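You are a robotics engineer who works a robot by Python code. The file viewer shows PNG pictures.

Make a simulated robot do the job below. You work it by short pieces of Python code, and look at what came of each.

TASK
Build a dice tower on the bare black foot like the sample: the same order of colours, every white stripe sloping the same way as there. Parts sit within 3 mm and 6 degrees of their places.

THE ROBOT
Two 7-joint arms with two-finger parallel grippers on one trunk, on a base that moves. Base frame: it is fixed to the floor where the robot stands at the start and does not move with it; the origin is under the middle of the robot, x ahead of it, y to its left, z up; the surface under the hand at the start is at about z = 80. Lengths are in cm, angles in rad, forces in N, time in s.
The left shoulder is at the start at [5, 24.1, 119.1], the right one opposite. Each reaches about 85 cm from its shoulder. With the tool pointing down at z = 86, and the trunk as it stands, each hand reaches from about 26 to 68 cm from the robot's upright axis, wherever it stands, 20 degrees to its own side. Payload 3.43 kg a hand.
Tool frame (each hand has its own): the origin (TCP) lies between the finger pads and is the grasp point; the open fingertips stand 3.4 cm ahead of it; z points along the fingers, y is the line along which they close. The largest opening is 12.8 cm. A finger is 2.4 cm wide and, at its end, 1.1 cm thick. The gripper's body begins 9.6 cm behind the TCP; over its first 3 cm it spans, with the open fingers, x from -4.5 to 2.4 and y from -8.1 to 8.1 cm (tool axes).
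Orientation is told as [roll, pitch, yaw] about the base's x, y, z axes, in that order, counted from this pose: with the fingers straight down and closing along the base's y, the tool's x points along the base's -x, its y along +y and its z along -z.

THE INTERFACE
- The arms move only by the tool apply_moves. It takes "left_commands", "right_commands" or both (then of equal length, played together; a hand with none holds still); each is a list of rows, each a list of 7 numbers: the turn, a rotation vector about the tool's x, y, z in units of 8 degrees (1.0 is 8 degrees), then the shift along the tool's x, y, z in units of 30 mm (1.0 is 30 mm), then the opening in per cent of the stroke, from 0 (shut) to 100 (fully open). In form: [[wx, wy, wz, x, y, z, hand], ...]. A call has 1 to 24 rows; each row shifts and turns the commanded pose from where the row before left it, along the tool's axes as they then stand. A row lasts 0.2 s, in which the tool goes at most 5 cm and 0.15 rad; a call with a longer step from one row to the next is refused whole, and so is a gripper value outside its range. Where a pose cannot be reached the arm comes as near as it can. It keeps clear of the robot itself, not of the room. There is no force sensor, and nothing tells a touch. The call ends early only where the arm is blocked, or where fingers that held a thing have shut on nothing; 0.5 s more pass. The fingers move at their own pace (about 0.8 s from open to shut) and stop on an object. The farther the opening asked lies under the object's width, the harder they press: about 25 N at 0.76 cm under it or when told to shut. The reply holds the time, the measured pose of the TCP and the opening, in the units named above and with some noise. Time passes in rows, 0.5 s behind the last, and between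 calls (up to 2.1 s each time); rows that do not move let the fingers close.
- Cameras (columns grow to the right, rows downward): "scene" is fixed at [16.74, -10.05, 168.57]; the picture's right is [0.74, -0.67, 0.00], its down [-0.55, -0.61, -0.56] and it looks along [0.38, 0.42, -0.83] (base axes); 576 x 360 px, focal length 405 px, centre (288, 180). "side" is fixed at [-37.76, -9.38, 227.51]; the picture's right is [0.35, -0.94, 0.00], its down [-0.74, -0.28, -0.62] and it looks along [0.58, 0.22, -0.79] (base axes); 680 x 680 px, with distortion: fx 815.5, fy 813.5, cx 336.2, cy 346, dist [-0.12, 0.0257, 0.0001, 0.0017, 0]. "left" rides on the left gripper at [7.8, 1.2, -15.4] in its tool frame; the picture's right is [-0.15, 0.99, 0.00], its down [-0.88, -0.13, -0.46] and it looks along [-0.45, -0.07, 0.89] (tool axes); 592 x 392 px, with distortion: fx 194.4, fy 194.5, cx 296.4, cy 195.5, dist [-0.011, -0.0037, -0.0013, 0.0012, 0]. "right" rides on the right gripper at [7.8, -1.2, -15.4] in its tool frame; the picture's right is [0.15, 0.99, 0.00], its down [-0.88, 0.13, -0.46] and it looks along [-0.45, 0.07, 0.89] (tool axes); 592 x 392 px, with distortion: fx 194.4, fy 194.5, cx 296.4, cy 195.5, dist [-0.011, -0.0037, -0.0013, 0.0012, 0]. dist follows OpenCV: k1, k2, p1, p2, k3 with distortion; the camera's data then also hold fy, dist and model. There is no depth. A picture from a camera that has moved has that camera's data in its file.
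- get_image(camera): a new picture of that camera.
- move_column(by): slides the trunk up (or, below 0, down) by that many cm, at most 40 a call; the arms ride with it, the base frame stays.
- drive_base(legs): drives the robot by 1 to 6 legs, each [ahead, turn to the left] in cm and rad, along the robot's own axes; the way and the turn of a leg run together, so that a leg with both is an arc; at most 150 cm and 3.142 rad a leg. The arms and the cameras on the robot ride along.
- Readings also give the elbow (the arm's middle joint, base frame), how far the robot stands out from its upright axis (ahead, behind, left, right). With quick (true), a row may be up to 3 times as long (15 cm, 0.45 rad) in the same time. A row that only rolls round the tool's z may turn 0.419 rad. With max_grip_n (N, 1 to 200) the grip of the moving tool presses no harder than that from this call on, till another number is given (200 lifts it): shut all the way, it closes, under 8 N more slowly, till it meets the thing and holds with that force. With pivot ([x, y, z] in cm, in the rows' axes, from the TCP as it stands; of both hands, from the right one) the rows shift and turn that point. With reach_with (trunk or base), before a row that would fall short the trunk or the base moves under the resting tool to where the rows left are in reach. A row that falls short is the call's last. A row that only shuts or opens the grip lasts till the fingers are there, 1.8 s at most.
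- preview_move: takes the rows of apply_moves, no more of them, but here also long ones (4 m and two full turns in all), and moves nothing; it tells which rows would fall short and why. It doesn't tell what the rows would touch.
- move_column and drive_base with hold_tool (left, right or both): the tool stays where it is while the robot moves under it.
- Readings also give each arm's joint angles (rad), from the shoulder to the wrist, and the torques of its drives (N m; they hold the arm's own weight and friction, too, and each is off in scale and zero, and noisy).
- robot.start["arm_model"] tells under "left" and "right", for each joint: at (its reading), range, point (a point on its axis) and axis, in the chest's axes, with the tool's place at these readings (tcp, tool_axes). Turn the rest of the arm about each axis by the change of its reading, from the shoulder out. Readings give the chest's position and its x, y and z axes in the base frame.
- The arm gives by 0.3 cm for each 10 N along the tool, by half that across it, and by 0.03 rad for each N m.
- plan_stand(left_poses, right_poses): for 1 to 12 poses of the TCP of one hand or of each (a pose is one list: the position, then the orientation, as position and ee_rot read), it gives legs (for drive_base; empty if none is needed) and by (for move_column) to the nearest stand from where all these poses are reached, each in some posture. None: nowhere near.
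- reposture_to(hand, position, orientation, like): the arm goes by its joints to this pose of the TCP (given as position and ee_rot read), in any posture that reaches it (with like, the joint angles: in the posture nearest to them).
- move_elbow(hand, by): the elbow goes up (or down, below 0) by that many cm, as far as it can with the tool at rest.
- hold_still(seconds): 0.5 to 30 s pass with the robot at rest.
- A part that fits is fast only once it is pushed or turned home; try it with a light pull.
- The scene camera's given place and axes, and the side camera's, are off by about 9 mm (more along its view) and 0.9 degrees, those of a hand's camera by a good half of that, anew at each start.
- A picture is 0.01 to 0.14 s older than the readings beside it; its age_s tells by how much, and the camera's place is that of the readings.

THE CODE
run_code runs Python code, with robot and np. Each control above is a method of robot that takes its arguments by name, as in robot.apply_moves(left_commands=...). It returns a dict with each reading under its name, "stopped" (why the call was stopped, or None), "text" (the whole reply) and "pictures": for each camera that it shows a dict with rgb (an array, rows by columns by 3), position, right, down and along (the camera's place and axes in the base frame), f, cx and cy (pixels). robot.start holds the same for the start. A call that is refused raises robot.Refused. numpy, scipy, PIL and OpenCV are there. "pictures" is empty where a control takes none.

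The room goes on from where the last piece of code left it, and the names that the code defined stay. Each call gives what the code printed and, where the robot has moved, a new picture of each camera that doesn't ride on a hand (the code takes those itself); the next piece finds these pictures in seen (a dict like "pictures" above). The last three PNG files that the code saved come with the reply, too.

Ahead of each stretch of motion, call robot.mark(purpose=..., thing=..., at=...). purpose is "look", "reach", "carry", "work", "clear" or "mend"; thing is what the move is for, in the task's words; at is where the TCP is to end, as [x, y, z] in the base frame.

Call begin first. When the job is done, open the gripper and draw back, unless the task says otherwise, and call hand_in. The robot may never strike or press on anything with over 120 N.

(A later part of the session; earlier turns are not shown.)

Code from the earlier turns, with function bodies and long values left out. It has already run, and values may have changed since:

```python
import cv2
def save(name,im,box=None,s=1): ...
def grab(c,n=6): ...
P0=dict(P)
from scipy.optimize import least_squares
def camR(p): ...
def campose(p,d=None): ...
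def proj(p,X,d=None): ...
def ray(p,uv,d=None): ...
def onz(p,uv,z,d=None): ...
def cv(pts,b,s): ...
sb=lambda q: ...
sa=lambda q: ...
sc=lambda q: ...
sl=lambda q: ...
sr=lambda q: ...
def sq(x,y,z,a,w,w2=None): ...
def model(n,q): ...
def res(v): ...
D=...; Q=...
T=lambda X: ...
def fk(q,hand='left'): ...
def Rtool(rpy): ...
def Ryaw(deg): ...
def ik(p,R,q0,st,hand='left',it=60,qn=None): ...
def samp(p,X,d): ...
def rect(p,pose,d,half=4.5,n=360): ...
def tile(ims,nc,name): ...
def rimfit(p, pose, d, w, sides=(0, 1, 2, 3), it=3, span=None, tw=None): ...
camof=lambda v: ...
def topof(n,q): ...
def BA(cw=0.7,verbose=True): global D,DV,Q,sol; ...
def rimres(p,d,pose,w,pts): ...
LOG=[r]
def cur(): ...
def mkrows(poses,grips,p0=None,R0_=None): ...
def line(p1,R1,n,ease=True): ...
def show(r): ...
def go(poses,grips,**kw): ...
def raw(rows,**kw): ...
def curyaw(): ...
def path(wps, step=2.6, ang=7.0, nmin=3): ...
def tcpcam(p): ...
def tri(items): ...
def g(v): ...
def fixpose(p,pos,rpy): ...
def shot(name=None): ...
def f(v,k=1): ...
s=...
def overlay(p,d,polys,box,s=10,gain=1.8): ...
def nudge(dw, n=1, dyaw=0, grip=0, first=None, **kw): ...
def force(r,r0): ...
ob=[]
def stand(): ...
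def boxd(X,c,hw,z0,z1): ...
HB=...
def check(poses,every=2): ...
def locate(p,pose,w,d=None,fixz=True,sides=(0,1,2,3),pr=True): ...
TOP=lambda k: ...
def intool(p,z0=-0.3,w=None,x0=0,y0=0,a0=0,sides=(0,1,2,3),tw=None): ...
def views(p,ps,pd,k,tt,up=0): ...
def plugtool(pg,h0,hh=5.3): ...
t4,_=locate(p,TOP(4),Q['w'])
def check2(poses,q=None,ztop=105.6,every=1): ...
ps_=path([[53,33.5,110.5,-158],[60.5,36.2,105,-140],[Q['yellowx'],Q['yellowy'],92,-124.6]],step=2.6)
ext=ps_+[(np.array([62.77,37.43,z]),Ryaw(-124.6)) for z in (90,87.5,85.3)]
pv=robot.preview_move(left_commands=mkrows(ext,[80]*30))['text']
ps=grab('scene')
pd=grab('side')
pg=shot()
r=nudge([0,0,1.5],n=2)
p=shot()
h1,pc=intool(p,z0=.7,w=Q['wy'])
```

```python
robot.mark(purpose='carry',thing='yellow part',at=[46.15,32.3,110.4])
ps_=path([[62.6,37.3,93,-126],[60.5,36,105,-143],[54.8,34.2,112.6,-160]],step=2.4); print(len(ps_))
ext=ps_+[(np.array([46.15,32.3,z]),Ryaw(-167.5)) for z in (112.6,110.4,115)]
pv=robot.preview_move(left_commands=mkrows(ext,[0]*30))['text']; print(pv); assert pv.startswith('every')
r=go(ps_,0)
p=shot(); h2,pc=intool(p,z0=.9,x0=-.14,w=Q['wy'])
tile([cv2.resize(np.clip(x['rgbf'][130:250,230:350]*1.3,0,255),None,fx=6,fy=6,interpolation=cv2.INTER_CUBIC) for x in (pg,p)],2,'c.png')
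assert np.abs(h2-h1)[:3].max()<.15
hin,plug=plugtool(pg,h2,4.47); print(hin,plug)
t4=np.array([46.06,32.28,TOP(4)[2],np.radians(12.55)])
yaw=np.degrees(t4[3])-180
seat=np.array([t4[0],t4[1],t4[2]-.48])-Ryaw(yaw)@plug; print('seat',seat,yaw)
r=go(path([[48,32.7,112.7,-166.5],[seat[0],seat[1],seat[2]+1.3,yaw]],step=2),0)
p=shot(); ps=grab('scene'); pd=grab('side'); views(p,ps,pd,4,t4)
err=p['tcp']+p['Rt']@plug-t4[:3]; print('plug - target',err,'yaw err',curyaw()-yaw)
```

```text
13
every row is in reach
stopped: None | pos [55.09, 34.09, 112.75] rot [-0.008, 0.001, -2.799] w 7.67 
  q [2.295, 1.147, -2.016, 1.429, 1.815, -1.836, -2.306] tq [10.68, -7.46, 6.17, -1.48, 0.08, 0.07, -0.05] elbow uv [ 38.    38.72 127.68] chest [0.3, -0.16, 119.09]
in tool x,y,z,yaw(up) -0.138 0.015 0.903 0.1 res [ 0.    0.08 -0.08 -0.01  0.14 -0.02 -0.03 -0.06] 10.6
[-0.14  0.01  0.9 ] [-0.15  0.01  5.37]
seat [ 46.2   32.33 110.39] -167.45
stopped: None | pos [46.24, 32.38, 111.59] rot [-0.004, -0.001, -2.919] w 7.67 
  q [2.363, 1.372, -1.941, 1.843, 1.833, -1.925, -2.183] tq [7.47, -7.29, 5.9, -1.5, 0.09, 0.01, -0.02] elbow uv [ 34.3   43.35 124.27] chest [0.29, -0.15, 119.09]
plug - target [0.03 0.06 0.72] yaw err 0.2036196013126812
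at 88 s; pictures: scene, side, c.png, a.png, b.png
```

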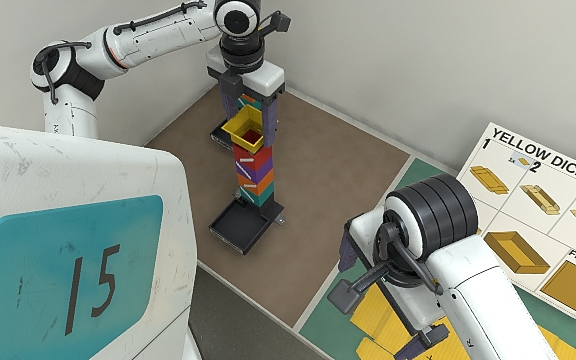

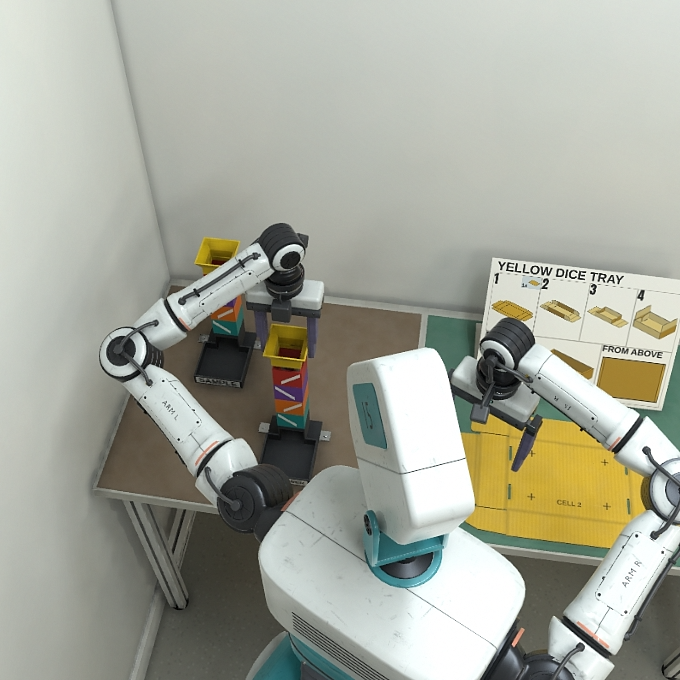

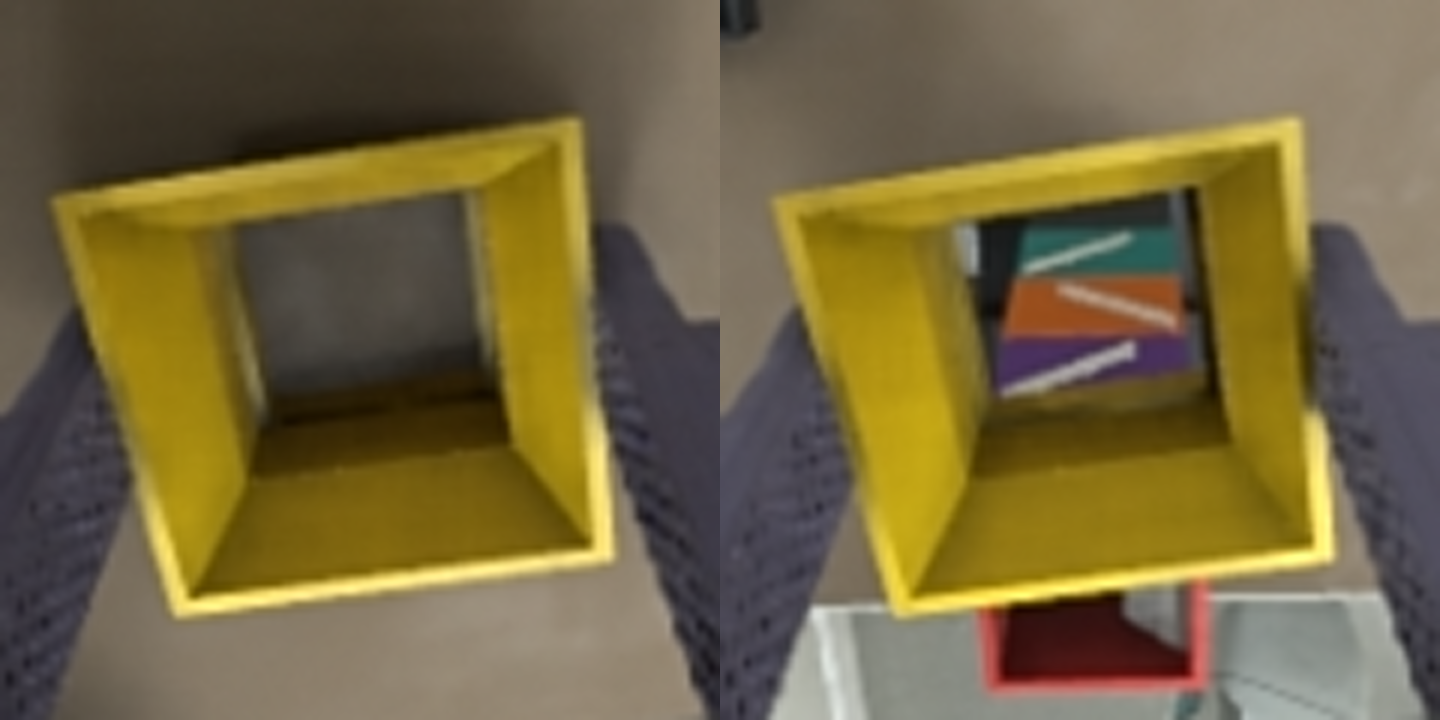

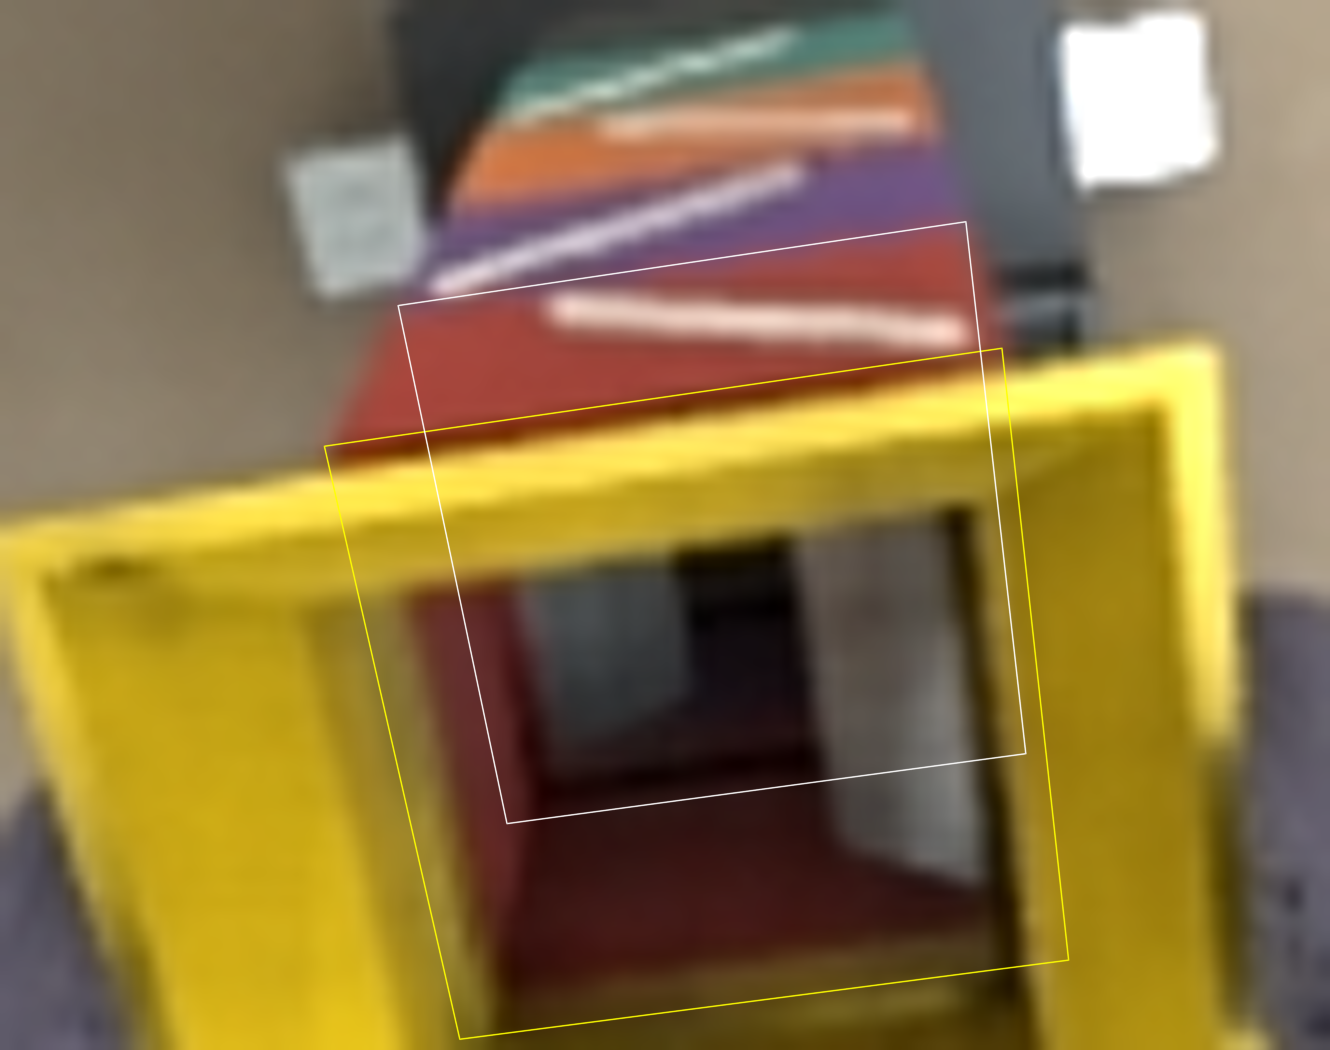

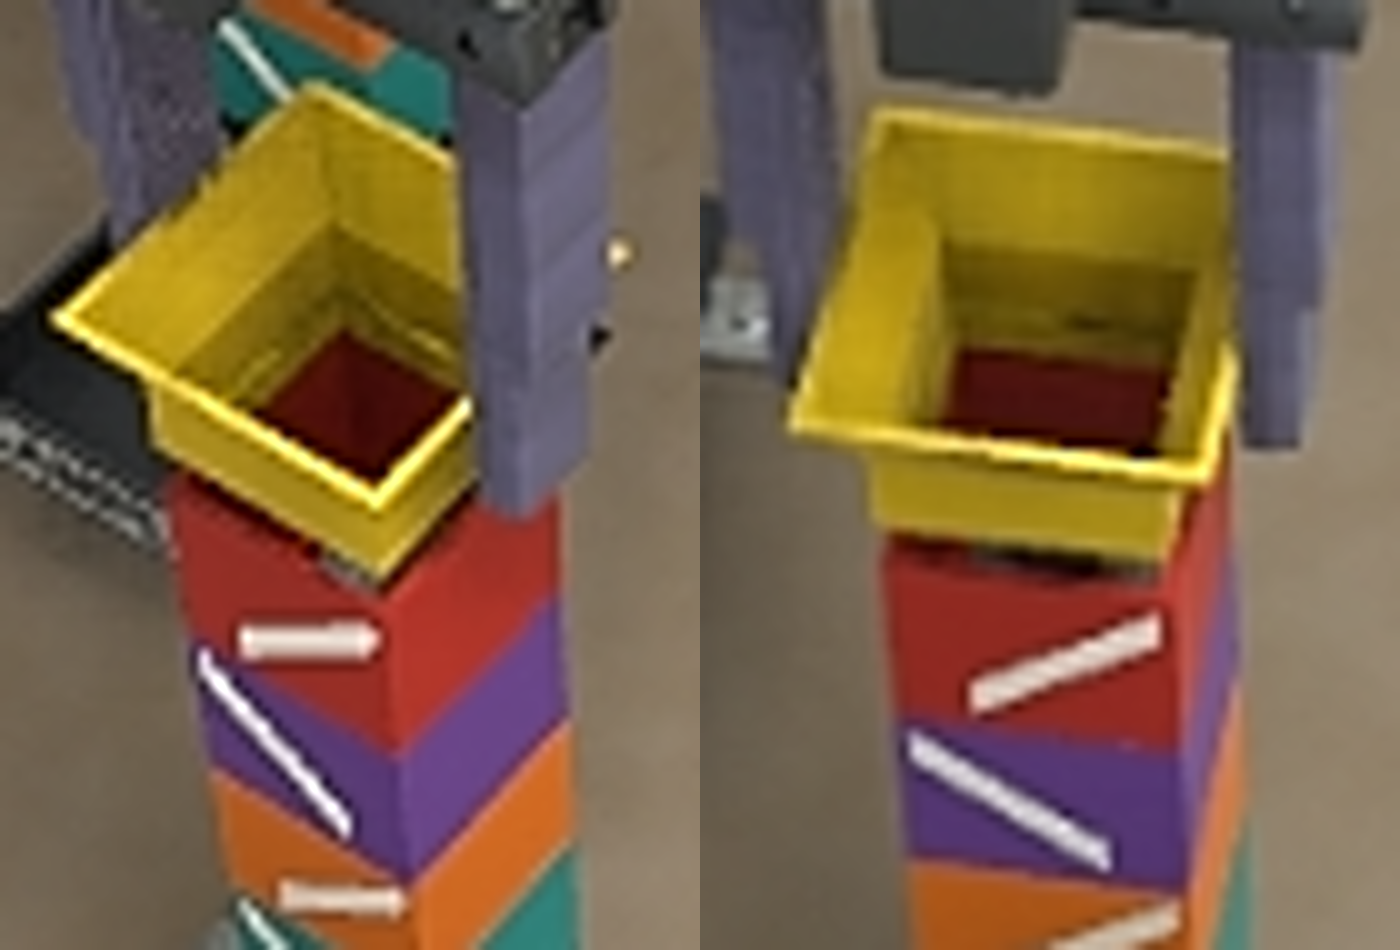

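```python
rfree=LOG[-1]
r=nudge([-0.04,-0.06,-1.35],n=6,first=2,dyaw=-0.1); print(force(r,rfree),'seat',seat)
p=shot(); ps=grab('scene'); pd=grab('side'); views(p,ps,pd,4,t4)
h3,pc=intool(p,z0=.9,x0=-.14,w=Q['wy'])
print(p['tcp']+p['Rt']@plug-TOP(4)[:3])
```

```text
stopped: None | pos [46.33, 32.2, 110.33] rot [0.0, 0.0, -2.922] w 7.67 
  q [2.342, 1.391, -1.944, 1.869, 1.817, -1.899, -2.183] tq [7.05, -6.25, 5.32, -0.67, -0.01, 0.13, 0.02] elbow uv [ 34.26  43.55 123.84] chest [0.28, -0.16, 119.1]
[ 0.37 -0.13 -2.67] seat [ 46.2   32.33 110.39]
in tool x,y,z,yaw(up) -0.151 0.02 0.94 0.09 res [-0.01  0.07  0.01 -0.09  0.06  0.04 -0.04 -0.03] 9.7
[ 0.21 -0.11 -0.54]
at 89 s; pictures: scene, side, a.png, b.png
```

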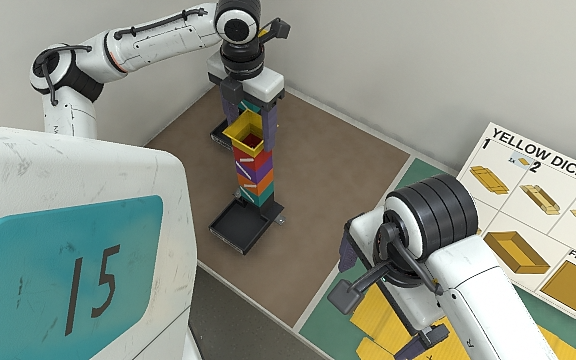

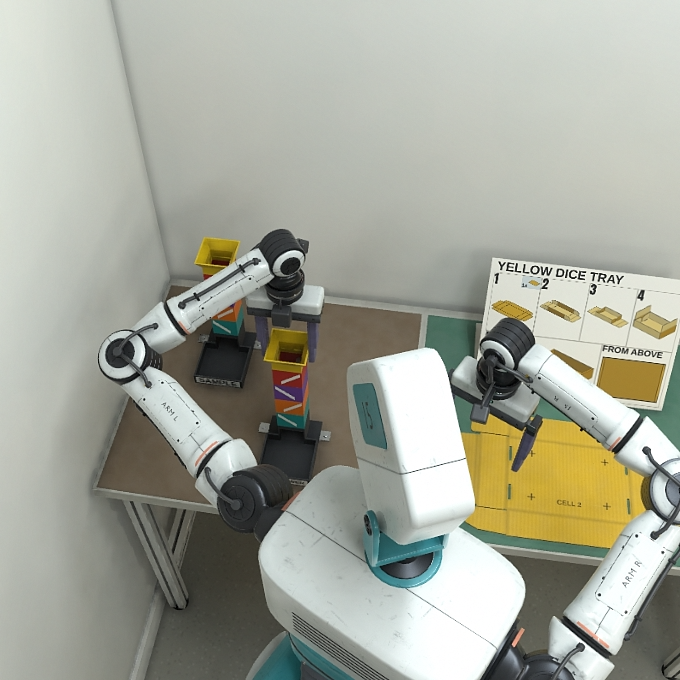

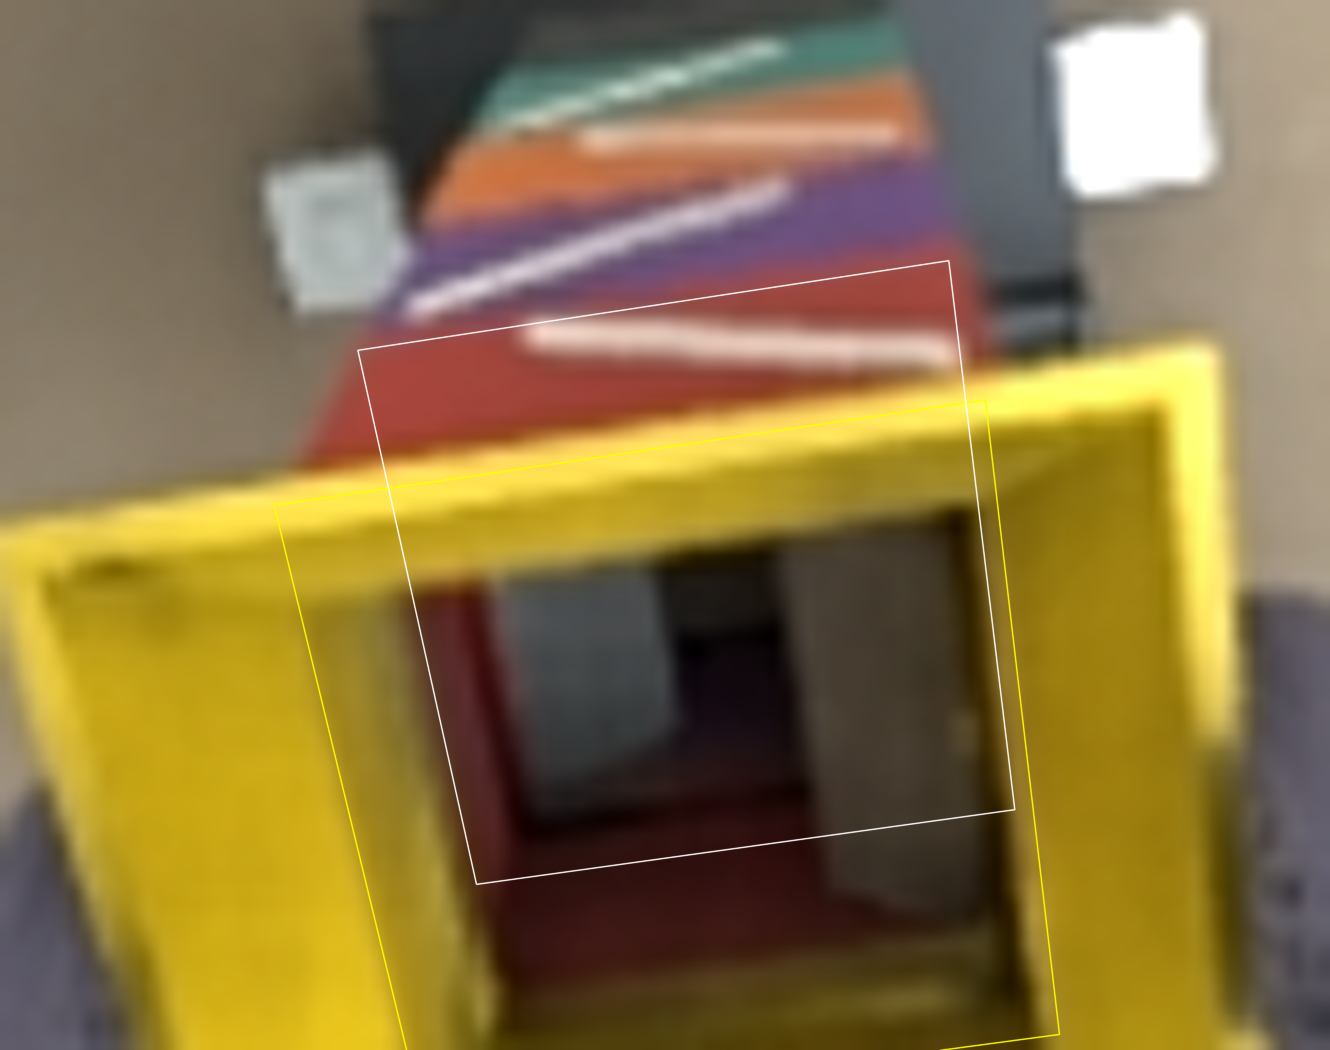

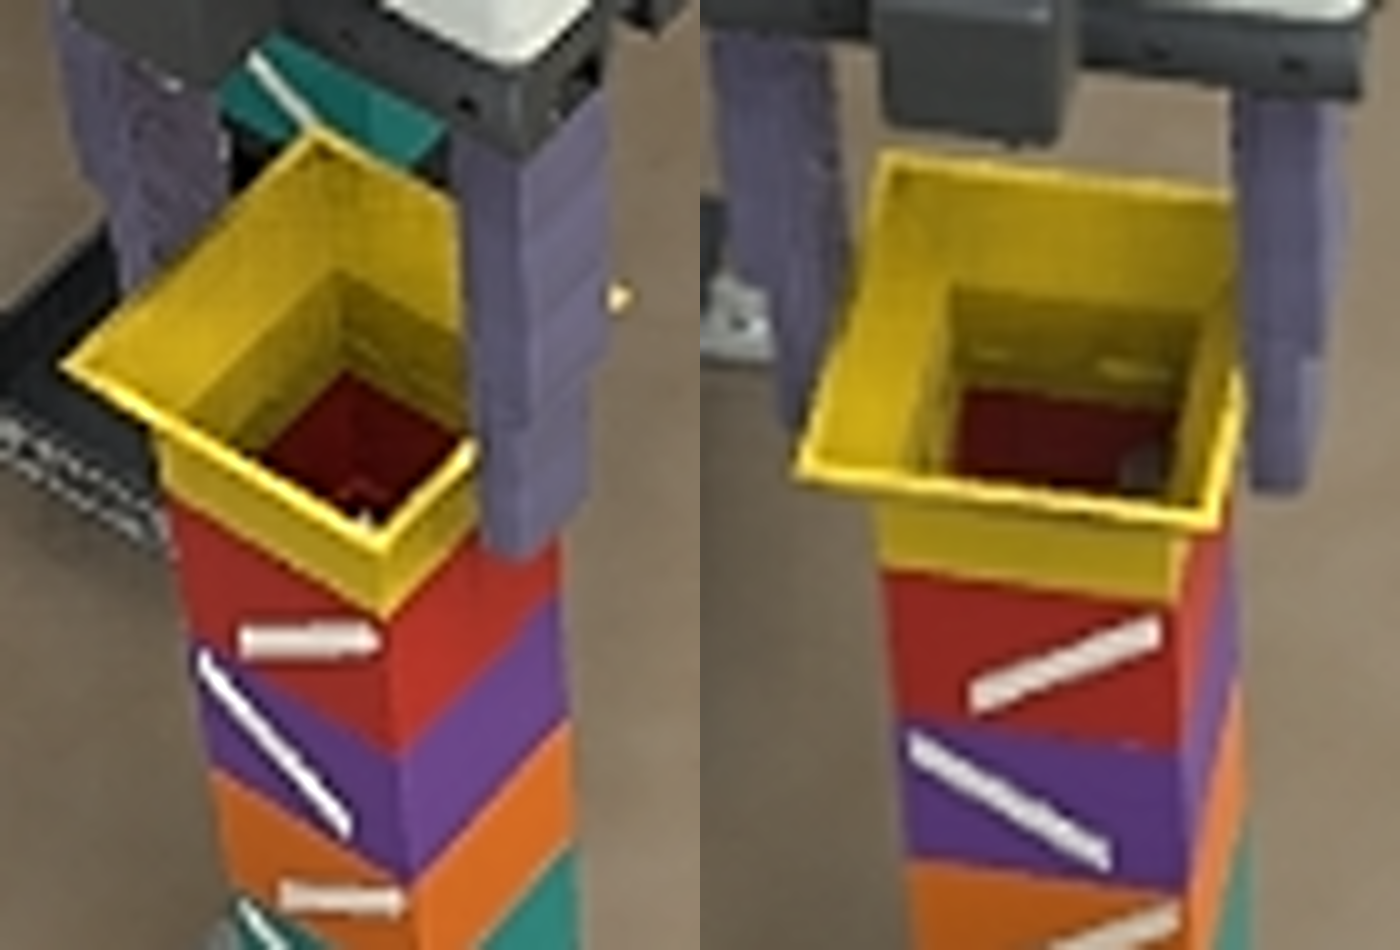

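```python
robot.mark(purpose='clear',thing='yellow part',at=[33,37,114.5])
x0,y0,z0=cur()[0]
ps_=path([[x0-.3,y0-.07,113,-167.4],[43.5,32,114.8,-167.4],[33,37,114.5,-160]],step=2.2)
pv=robot.preview_move(left_commands=mkrows(ps_,[100]*30))['text']; print(pv); assert pv.startswith('every')
r=raw([[0,0,0,0,0,0,100]]); assert r['left_gripper_width']>12
r=go(ps_,100)
p=shot(); ps=grab('scene'); pd=grab('side')
ty=(Q['footx'],Q['footy'],TOP(4)[2]+Q['hy'],Q['foota']); print('ideal',np.array(ty[:3]),np.degrees(ty[3]))
ob=[]
for pp_,d in [(p,D['left']),(ps,D['scene']),(pd,D['side'])]:
    po_,pts=locate(pp_,ty,Q['wy'],d); ob.append((pp_,d,pts))
s=least_squares(lambda v:np.concatenate([rimres(a_,d,v,Q['wy'],pts) for a_,d,pts in ob]),ty); print('joint',s.x[:3],np.degrees(s.x[3]))
polys=[(sq(*TOP(k),Q['w'])[1:],(255,255,255)) for k in range(5)]
tile([overlay(ps,D['scene'],[],(190,10,300,260),5,1.2),overlay(pd,D['side'],[],(240,240,350,490),5,1.2)],2,'a.png')
def dots(pp_,d,box,s=9):
    im=overlay(pp_,d,[],box,s,1.2)
    for X in [sq(*TOP(k),Q['w'])[1:] for k in range(5)]+[sq(*ty,Q['wy'])]:
        for u in (proj(pp_,X,d)-box[:2]+.5)*s: cv2.circle(im,(int(u[0]),int(u[1])),3,(255,255,255),-1)
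    return im
tile([dots(ps,D['scene'],(212,100,292,225)),dots(pd,D['side'],(250,320,330,445))],2,'b.png')
save('c.png',p['rgb'],None,2)
```

```text
left hand would fall short: row 6, 7, 8, 9, 10 (row 6: joint 1, 6 at its end (1 is at the shoulder); short by 1.9 cm and 0.017 rad; another posture of the arm reaches the last pose; with reach_with the robot looks for a place from which the rows are in reach)
Traceback (most recent call last):
  File "code59", line 5, in <module>
    pv=robot.preview_move(left_commands=mkrows(ps_,[100]*30))['text']; print(pv); assert pv.startswith('every')
                                                                                         ~~~~~~~~~~~~~^^^^^^^^^
AssertionError
at 89 s; pictures: scene, side
```

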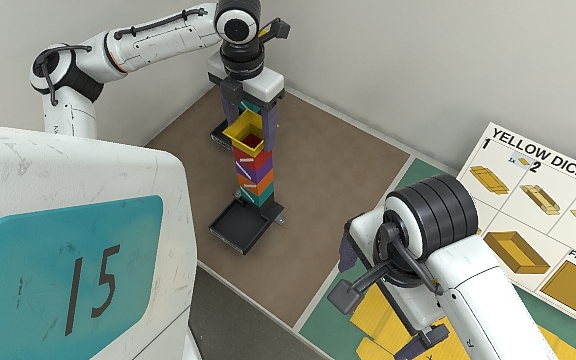

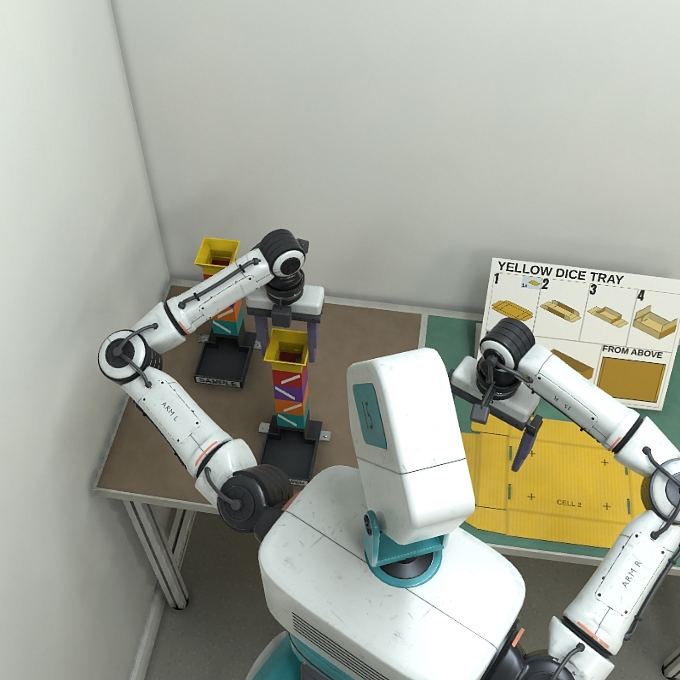

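```python
opts={'back':[[43.5,31.6,111.3,-167.4],[39.5,30.9,111,-167.4],[33,34,108.5,-167.4]],
'up':[[x0,y0,120,-167.4]],
'right':[[x0,y0,113.5,-167.4],[46.8,30.5,116,-167.4],[50,19,118,-167.4]]}
for k,w_ in opts.items():
    ps_=path(w_,step=2.2); print(k,robot.preview_move(left_commands=mkrows(ps_,[100]*30))['text']); _=check2(ps_,ztop=109.6,every=3)
```

```text
back left hand would fall short: row 5, 6, 7, 8 (row 5: joint 6 at its end (1 is at the shoulder); short by 0.9 cm and 0.0 rad; another posture of the arm reaches the last pose; with reach_with the robot looks for a place from which the rows are in reach)
0 [ 45.39  31.99 110.81] [ 2.36  1.4  -1.93  1.89  1.83 -1.92 -2.16] 0.0 elbow [ 34.03  43.62 123.72] fore-s 33.3 hand-s 19.1 fore-t 21.9 hand-t 2.1
3 [ 39.16  30.91 110.95] [ 2.74  1.5  -2.21  2.12  1.92 -1.98 -2.01] 0.0 elbow [ 31.55  45.55 122.07] fore-s 36.7 hand-s 24.9 fore-t 23.1 hand-t 3.4
6 [ 33.71  33.33 108.94] [ 2.94  1.56 -2.43  2.27  1.92 -1.98 -1.91] 0.147 elbow [ 30.95  46.04 120.28] fore-s 37.3 hand-s 25.2 fore-t 21.9 hand-t 7.6
7 [ 33.   34.  108.5] [ 2.94  1.57 -2.44  2.28  1.91 -1.98 -1.9 ] 0.176 elbow [ 30.91  46.07 120.01] fore-s 37.3 hand-s 25.1 fore-t 21.6 hand-t 8.1
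up every row is in reach
0 [ 46.33  32.2  111.3 ] [ 2.35  1.37 -1.94  1.84  1.83 -1.92 -2.18] 0.0 elbow [ 34.44  43.2  124.24] fore-s 33.1 hand-s 18.2 fore-t 22.2 hand-t 2.1
3 [ 46.33  32.2  117.1 ] [ 2.62  1.26 -2.12  1.73  1.94 -1.97 -2.22] 0.0 elbow [ 34.27  42.1  128.28] fore-s 36.8 hand-s 18.7 fore-t 26.6 hand-t 4.6
5 [ 46.33  32.2  120.  ] [ 2.75  1.18 -2.24  1.66  2.01 -1.98 -2.25] 0.0 elbow [ 33.62  41.38 130.96] fore-s 39.0 hand-s 19.6 fore-t 29.1 hand-t 7.3
right every row is in reach
0 [ 46.33  32.2  111.36] [ 2.35  1.37 -1.93  1.84  1.83 -1.92 -2.18] 0.0 elbow [ 34.45  43.18 124.26] fore-s 33.2 hand-s 18.2 fore-t 22.2 hand-t 2.1
3 [ 47.01  29.73 116.34] [ 2.41  1.23 -1.92  1.74  1.92 -1.97 -2.14] 0.0 elbow [ 35.94  40.87 127.68] fore-s 36.0 hand-s 19.7 fore-t 25.1 hand-t 3.3
6 [ 48.62  23.95 117.73] [ 2.37  1.06 -1.9   1.68  2.   -1.9  -2.05] 0.0 elbow [ 38.07  36.95 130.81] fore-s 37.4 hand-s 23.5 fore-t 25.8 hand-t 4.7
9 [ 50.  19. 118.] [ 2.33  0.91 -1.89  1.61  2.04 -1.84 -1.99] 0.0 elbow [ 39.62  33.18 132.7 ] fore-s 38.1 hand-s 27.3 fore-t 26.0 hand-t 6.4
at 89 s; pictures: scene, side
```

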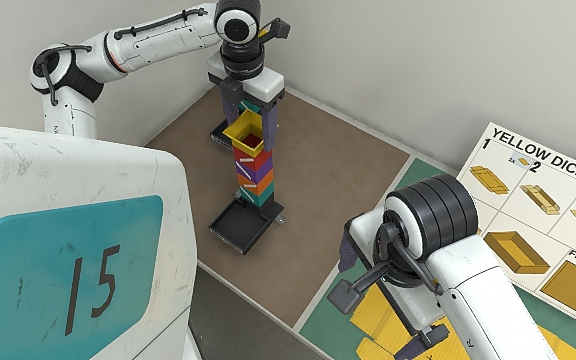

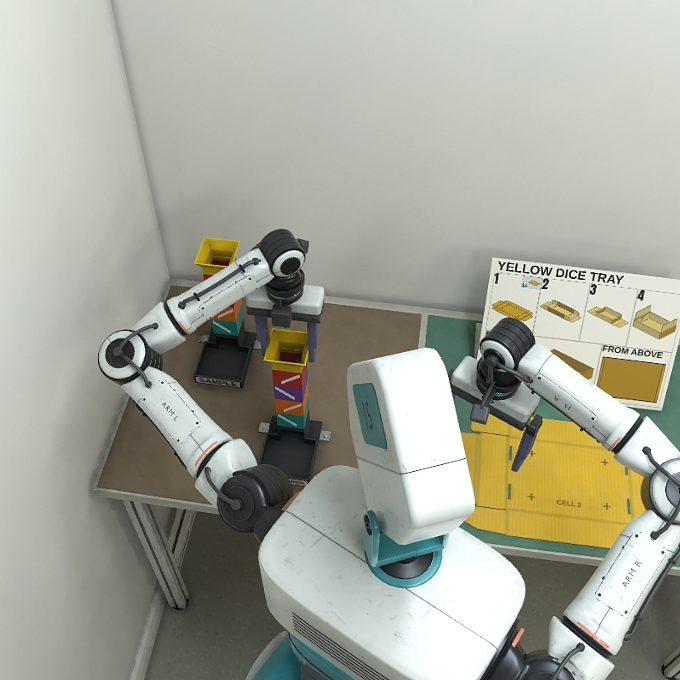

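```python
for zt in (125,123,120):
    ps_=path([[x0,y0,zt,-167.4]],step=2.0)
    pv=robot.preview_move(left_commands=mkrows(ps_,[100]*30))['text']; print(zt,pv)
    if pv.startswith('every'): break
robot.mark(purpose='clear',thing='yellow part',at=[float(x0),float(y0),zt])
r=raw([[0,0,0,0,0,0,100]]); assert r['left_gripper_width']>12
r=go(ps_,100)
p=shot(); ps=grab('scene'); pd=grab('side')
ty=(Q['footx'],Q['footy'],TOP(4)[2]+Q['hy'],Q['foota']); print('ideal',np.array(ty[:3]),np.degrees(ty[3]))
ob=[]
for pp_,d in [(p,D['left']),(ps,D['scene']),(pd,D['side'])]:
    po_,pts=locate(pp_,ty,Q['wy'],d); ob.append((pp_,d,pts))
s=least_squares(lambda v:np.concatenate([rimres(a_,d,v,Q['wy'],pts) for a_,d,pts in ob]),ty); print('joint',s.x[:3],np.degrees(s.x[3]))
tile([overlay(ps,D['scene'],[],(190,10,300,260),5,1.2),overlay(P0['scene'],D['scene'],[],(190,10,300,260),5,1.2)],2,'a.png')
def dots(pp_,d,box,s=9):
    im=overlay(pp_,d,[],box,s,1.2)
    for X in [sq(*TOP(k),Q['w'])[1:] for k in range(5)]+[sq(*ty,Q['wy'])]:
        for u in (proj(pp_,X,d)-box[:2]+.5)*s: cv2.circle(im,(int(u[0]),int(u[1])),3,(255,255,255),-1)
    return im
tile([dots(ps,D['scene'],(212,100,292,225)),dots(pd,D['side'],(250,320,330,445))],2,'b.png')
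save('c.png',p['rgb'],None,2)
```

```text
125 every row is in reach
stopped: None | pos [46.21, 32.36, 110.14] rot [-0.002, 0.0, -2.922] w 12.81 
  q [2.34, 1.393, -1.946, 1.873, 1.815, -1.895, -2.183] tq [7.3, -6.65, 5.94, -1.04, -0.01, 0.03, -0.02] elbow uv [ 34.21  43.33 123.67] chest [0.29, -0.16, 119.09]
stopped: None | pos [46.21, 32.2, 124.99] rot [0.0, 0.0, -2.922] w 12.81 
  q [2.862, 1.044, -2.344, 1.517, 2.107, -2.011, -2.325] tq [7.79, -9.16, 5.19, -2.31, 0.05, 0.01, -0.01] elbow uv [ 32.69  39.72 134.93] chest [0.29, -0.16, 119.05]
ideal [ 45.99  32.25 109.49] 12.59742764732988
pose [ 46.07  32.28 109.49] 12.6 res [-0.05 -0.07 -0.14 -0.05 -0.03 -0.12 -0.1  -0.09] 4.6
pose [ 45.99  32.15 109.49] 12.54 res [-0.07 -0.06 -0.05 -0.01  0.05 -0.16 -0.11  0.05] 7.4
pose [ 45.96  32.31 109.49] 12.65 res [-0.06 -0.15 -0.1  -0.06 -0.06 -0.14 -0.12 -0.04] 6.0
joint [ 46.04  32.3  109.36] 12.591401546924565
at 93 s; pictures: scene, side, a.png, b.png, c.png
```

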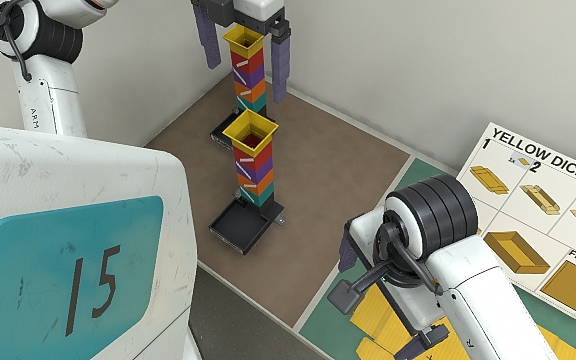

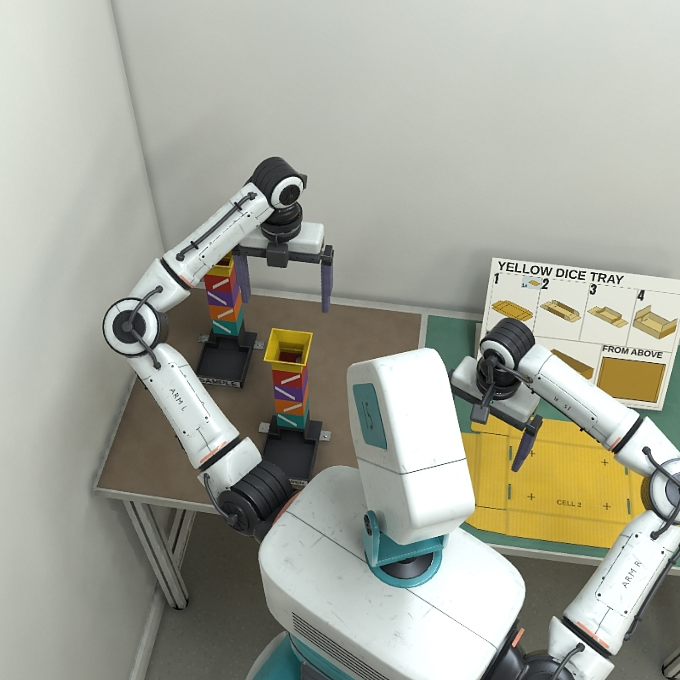

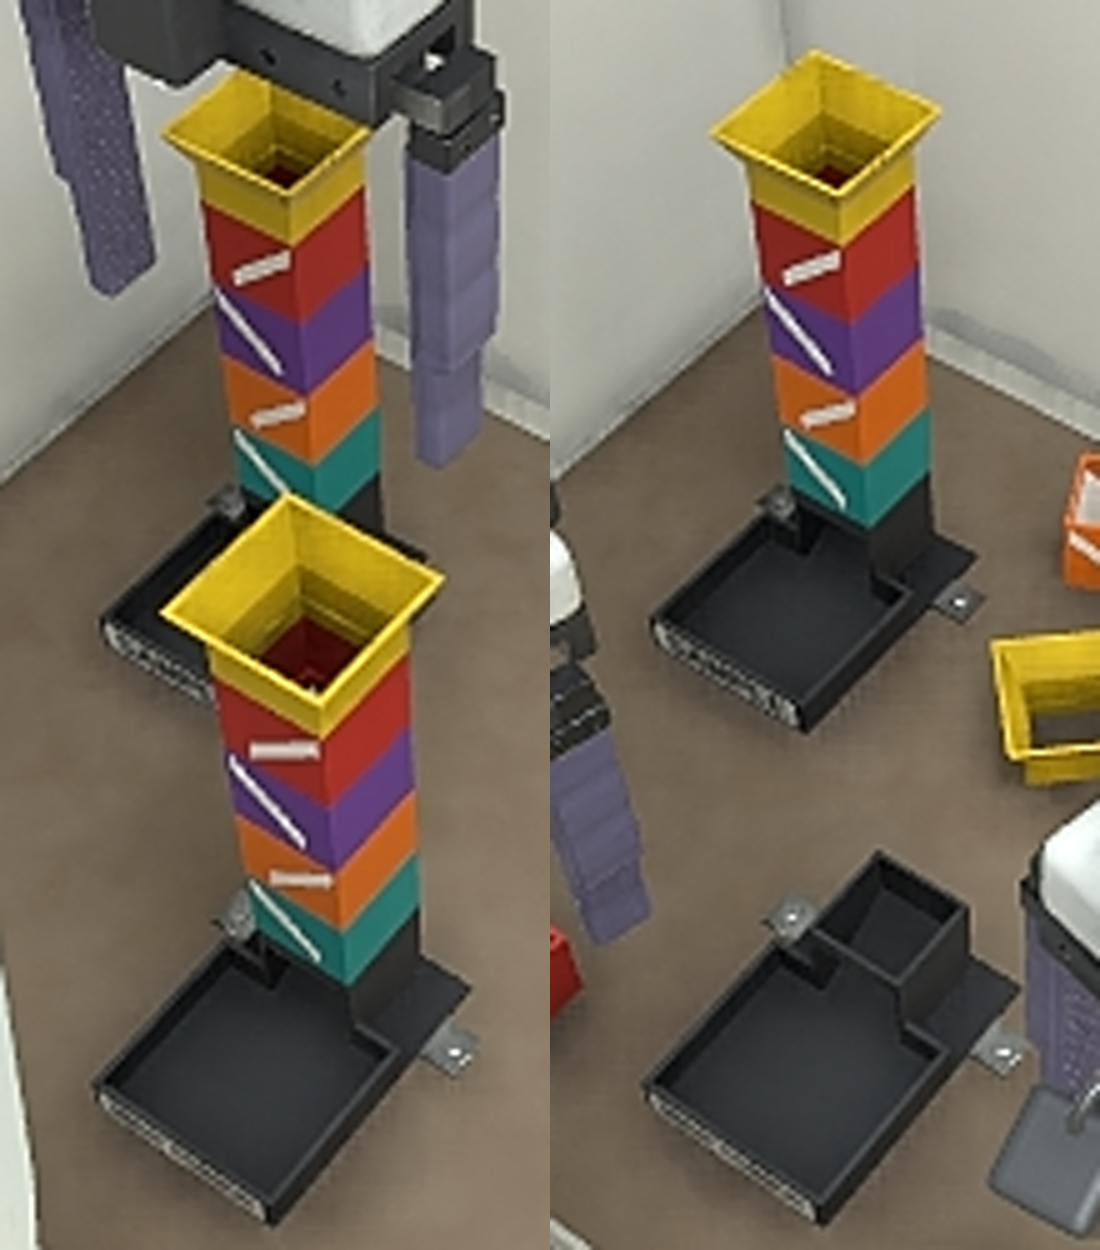

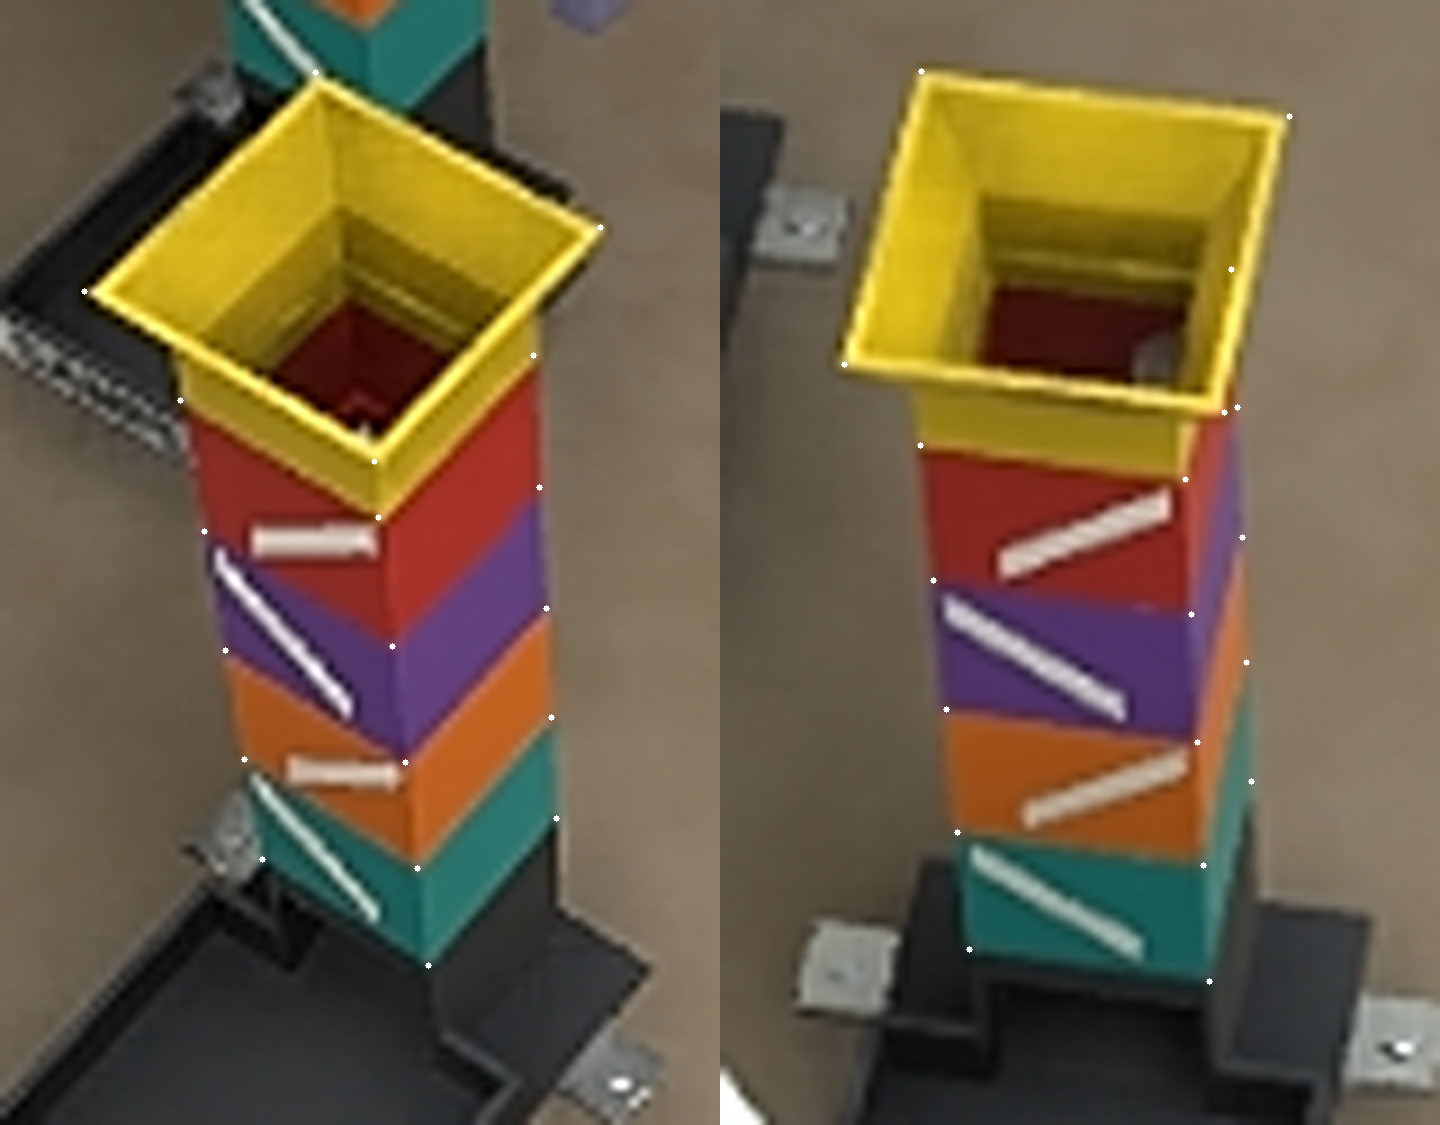

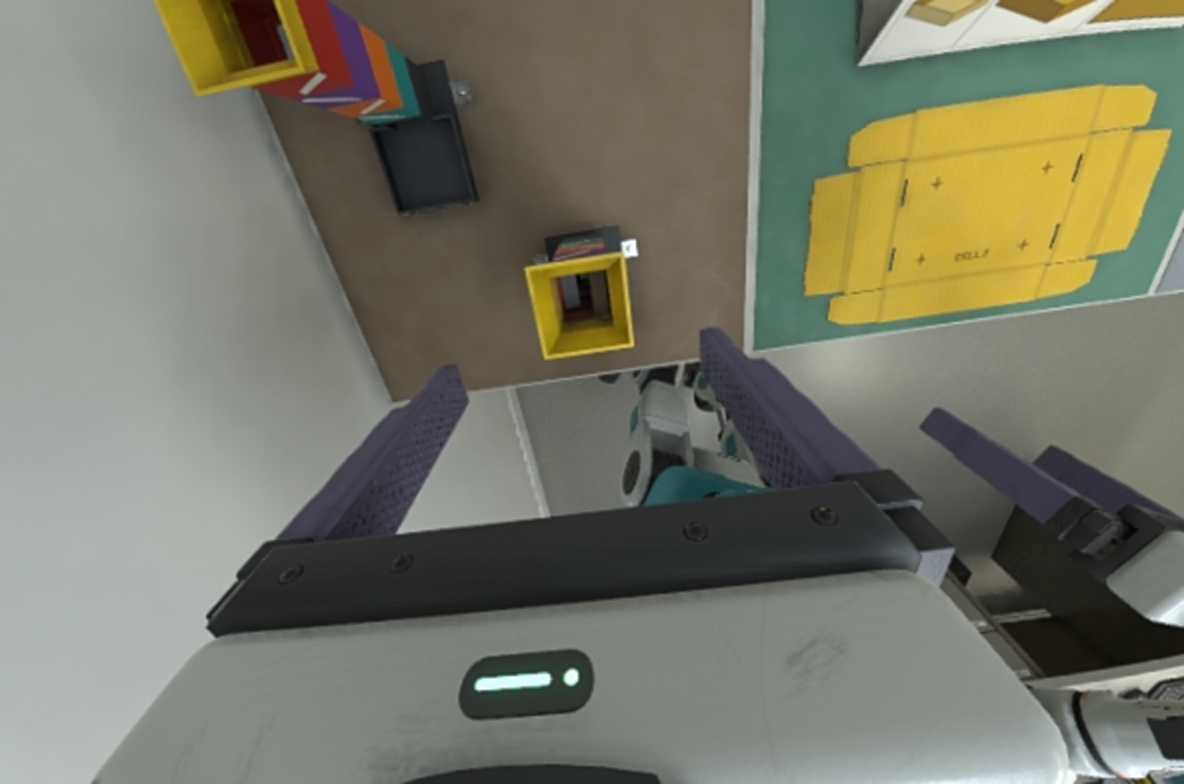

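Request:
hand_in()

```text
Handed in.
```

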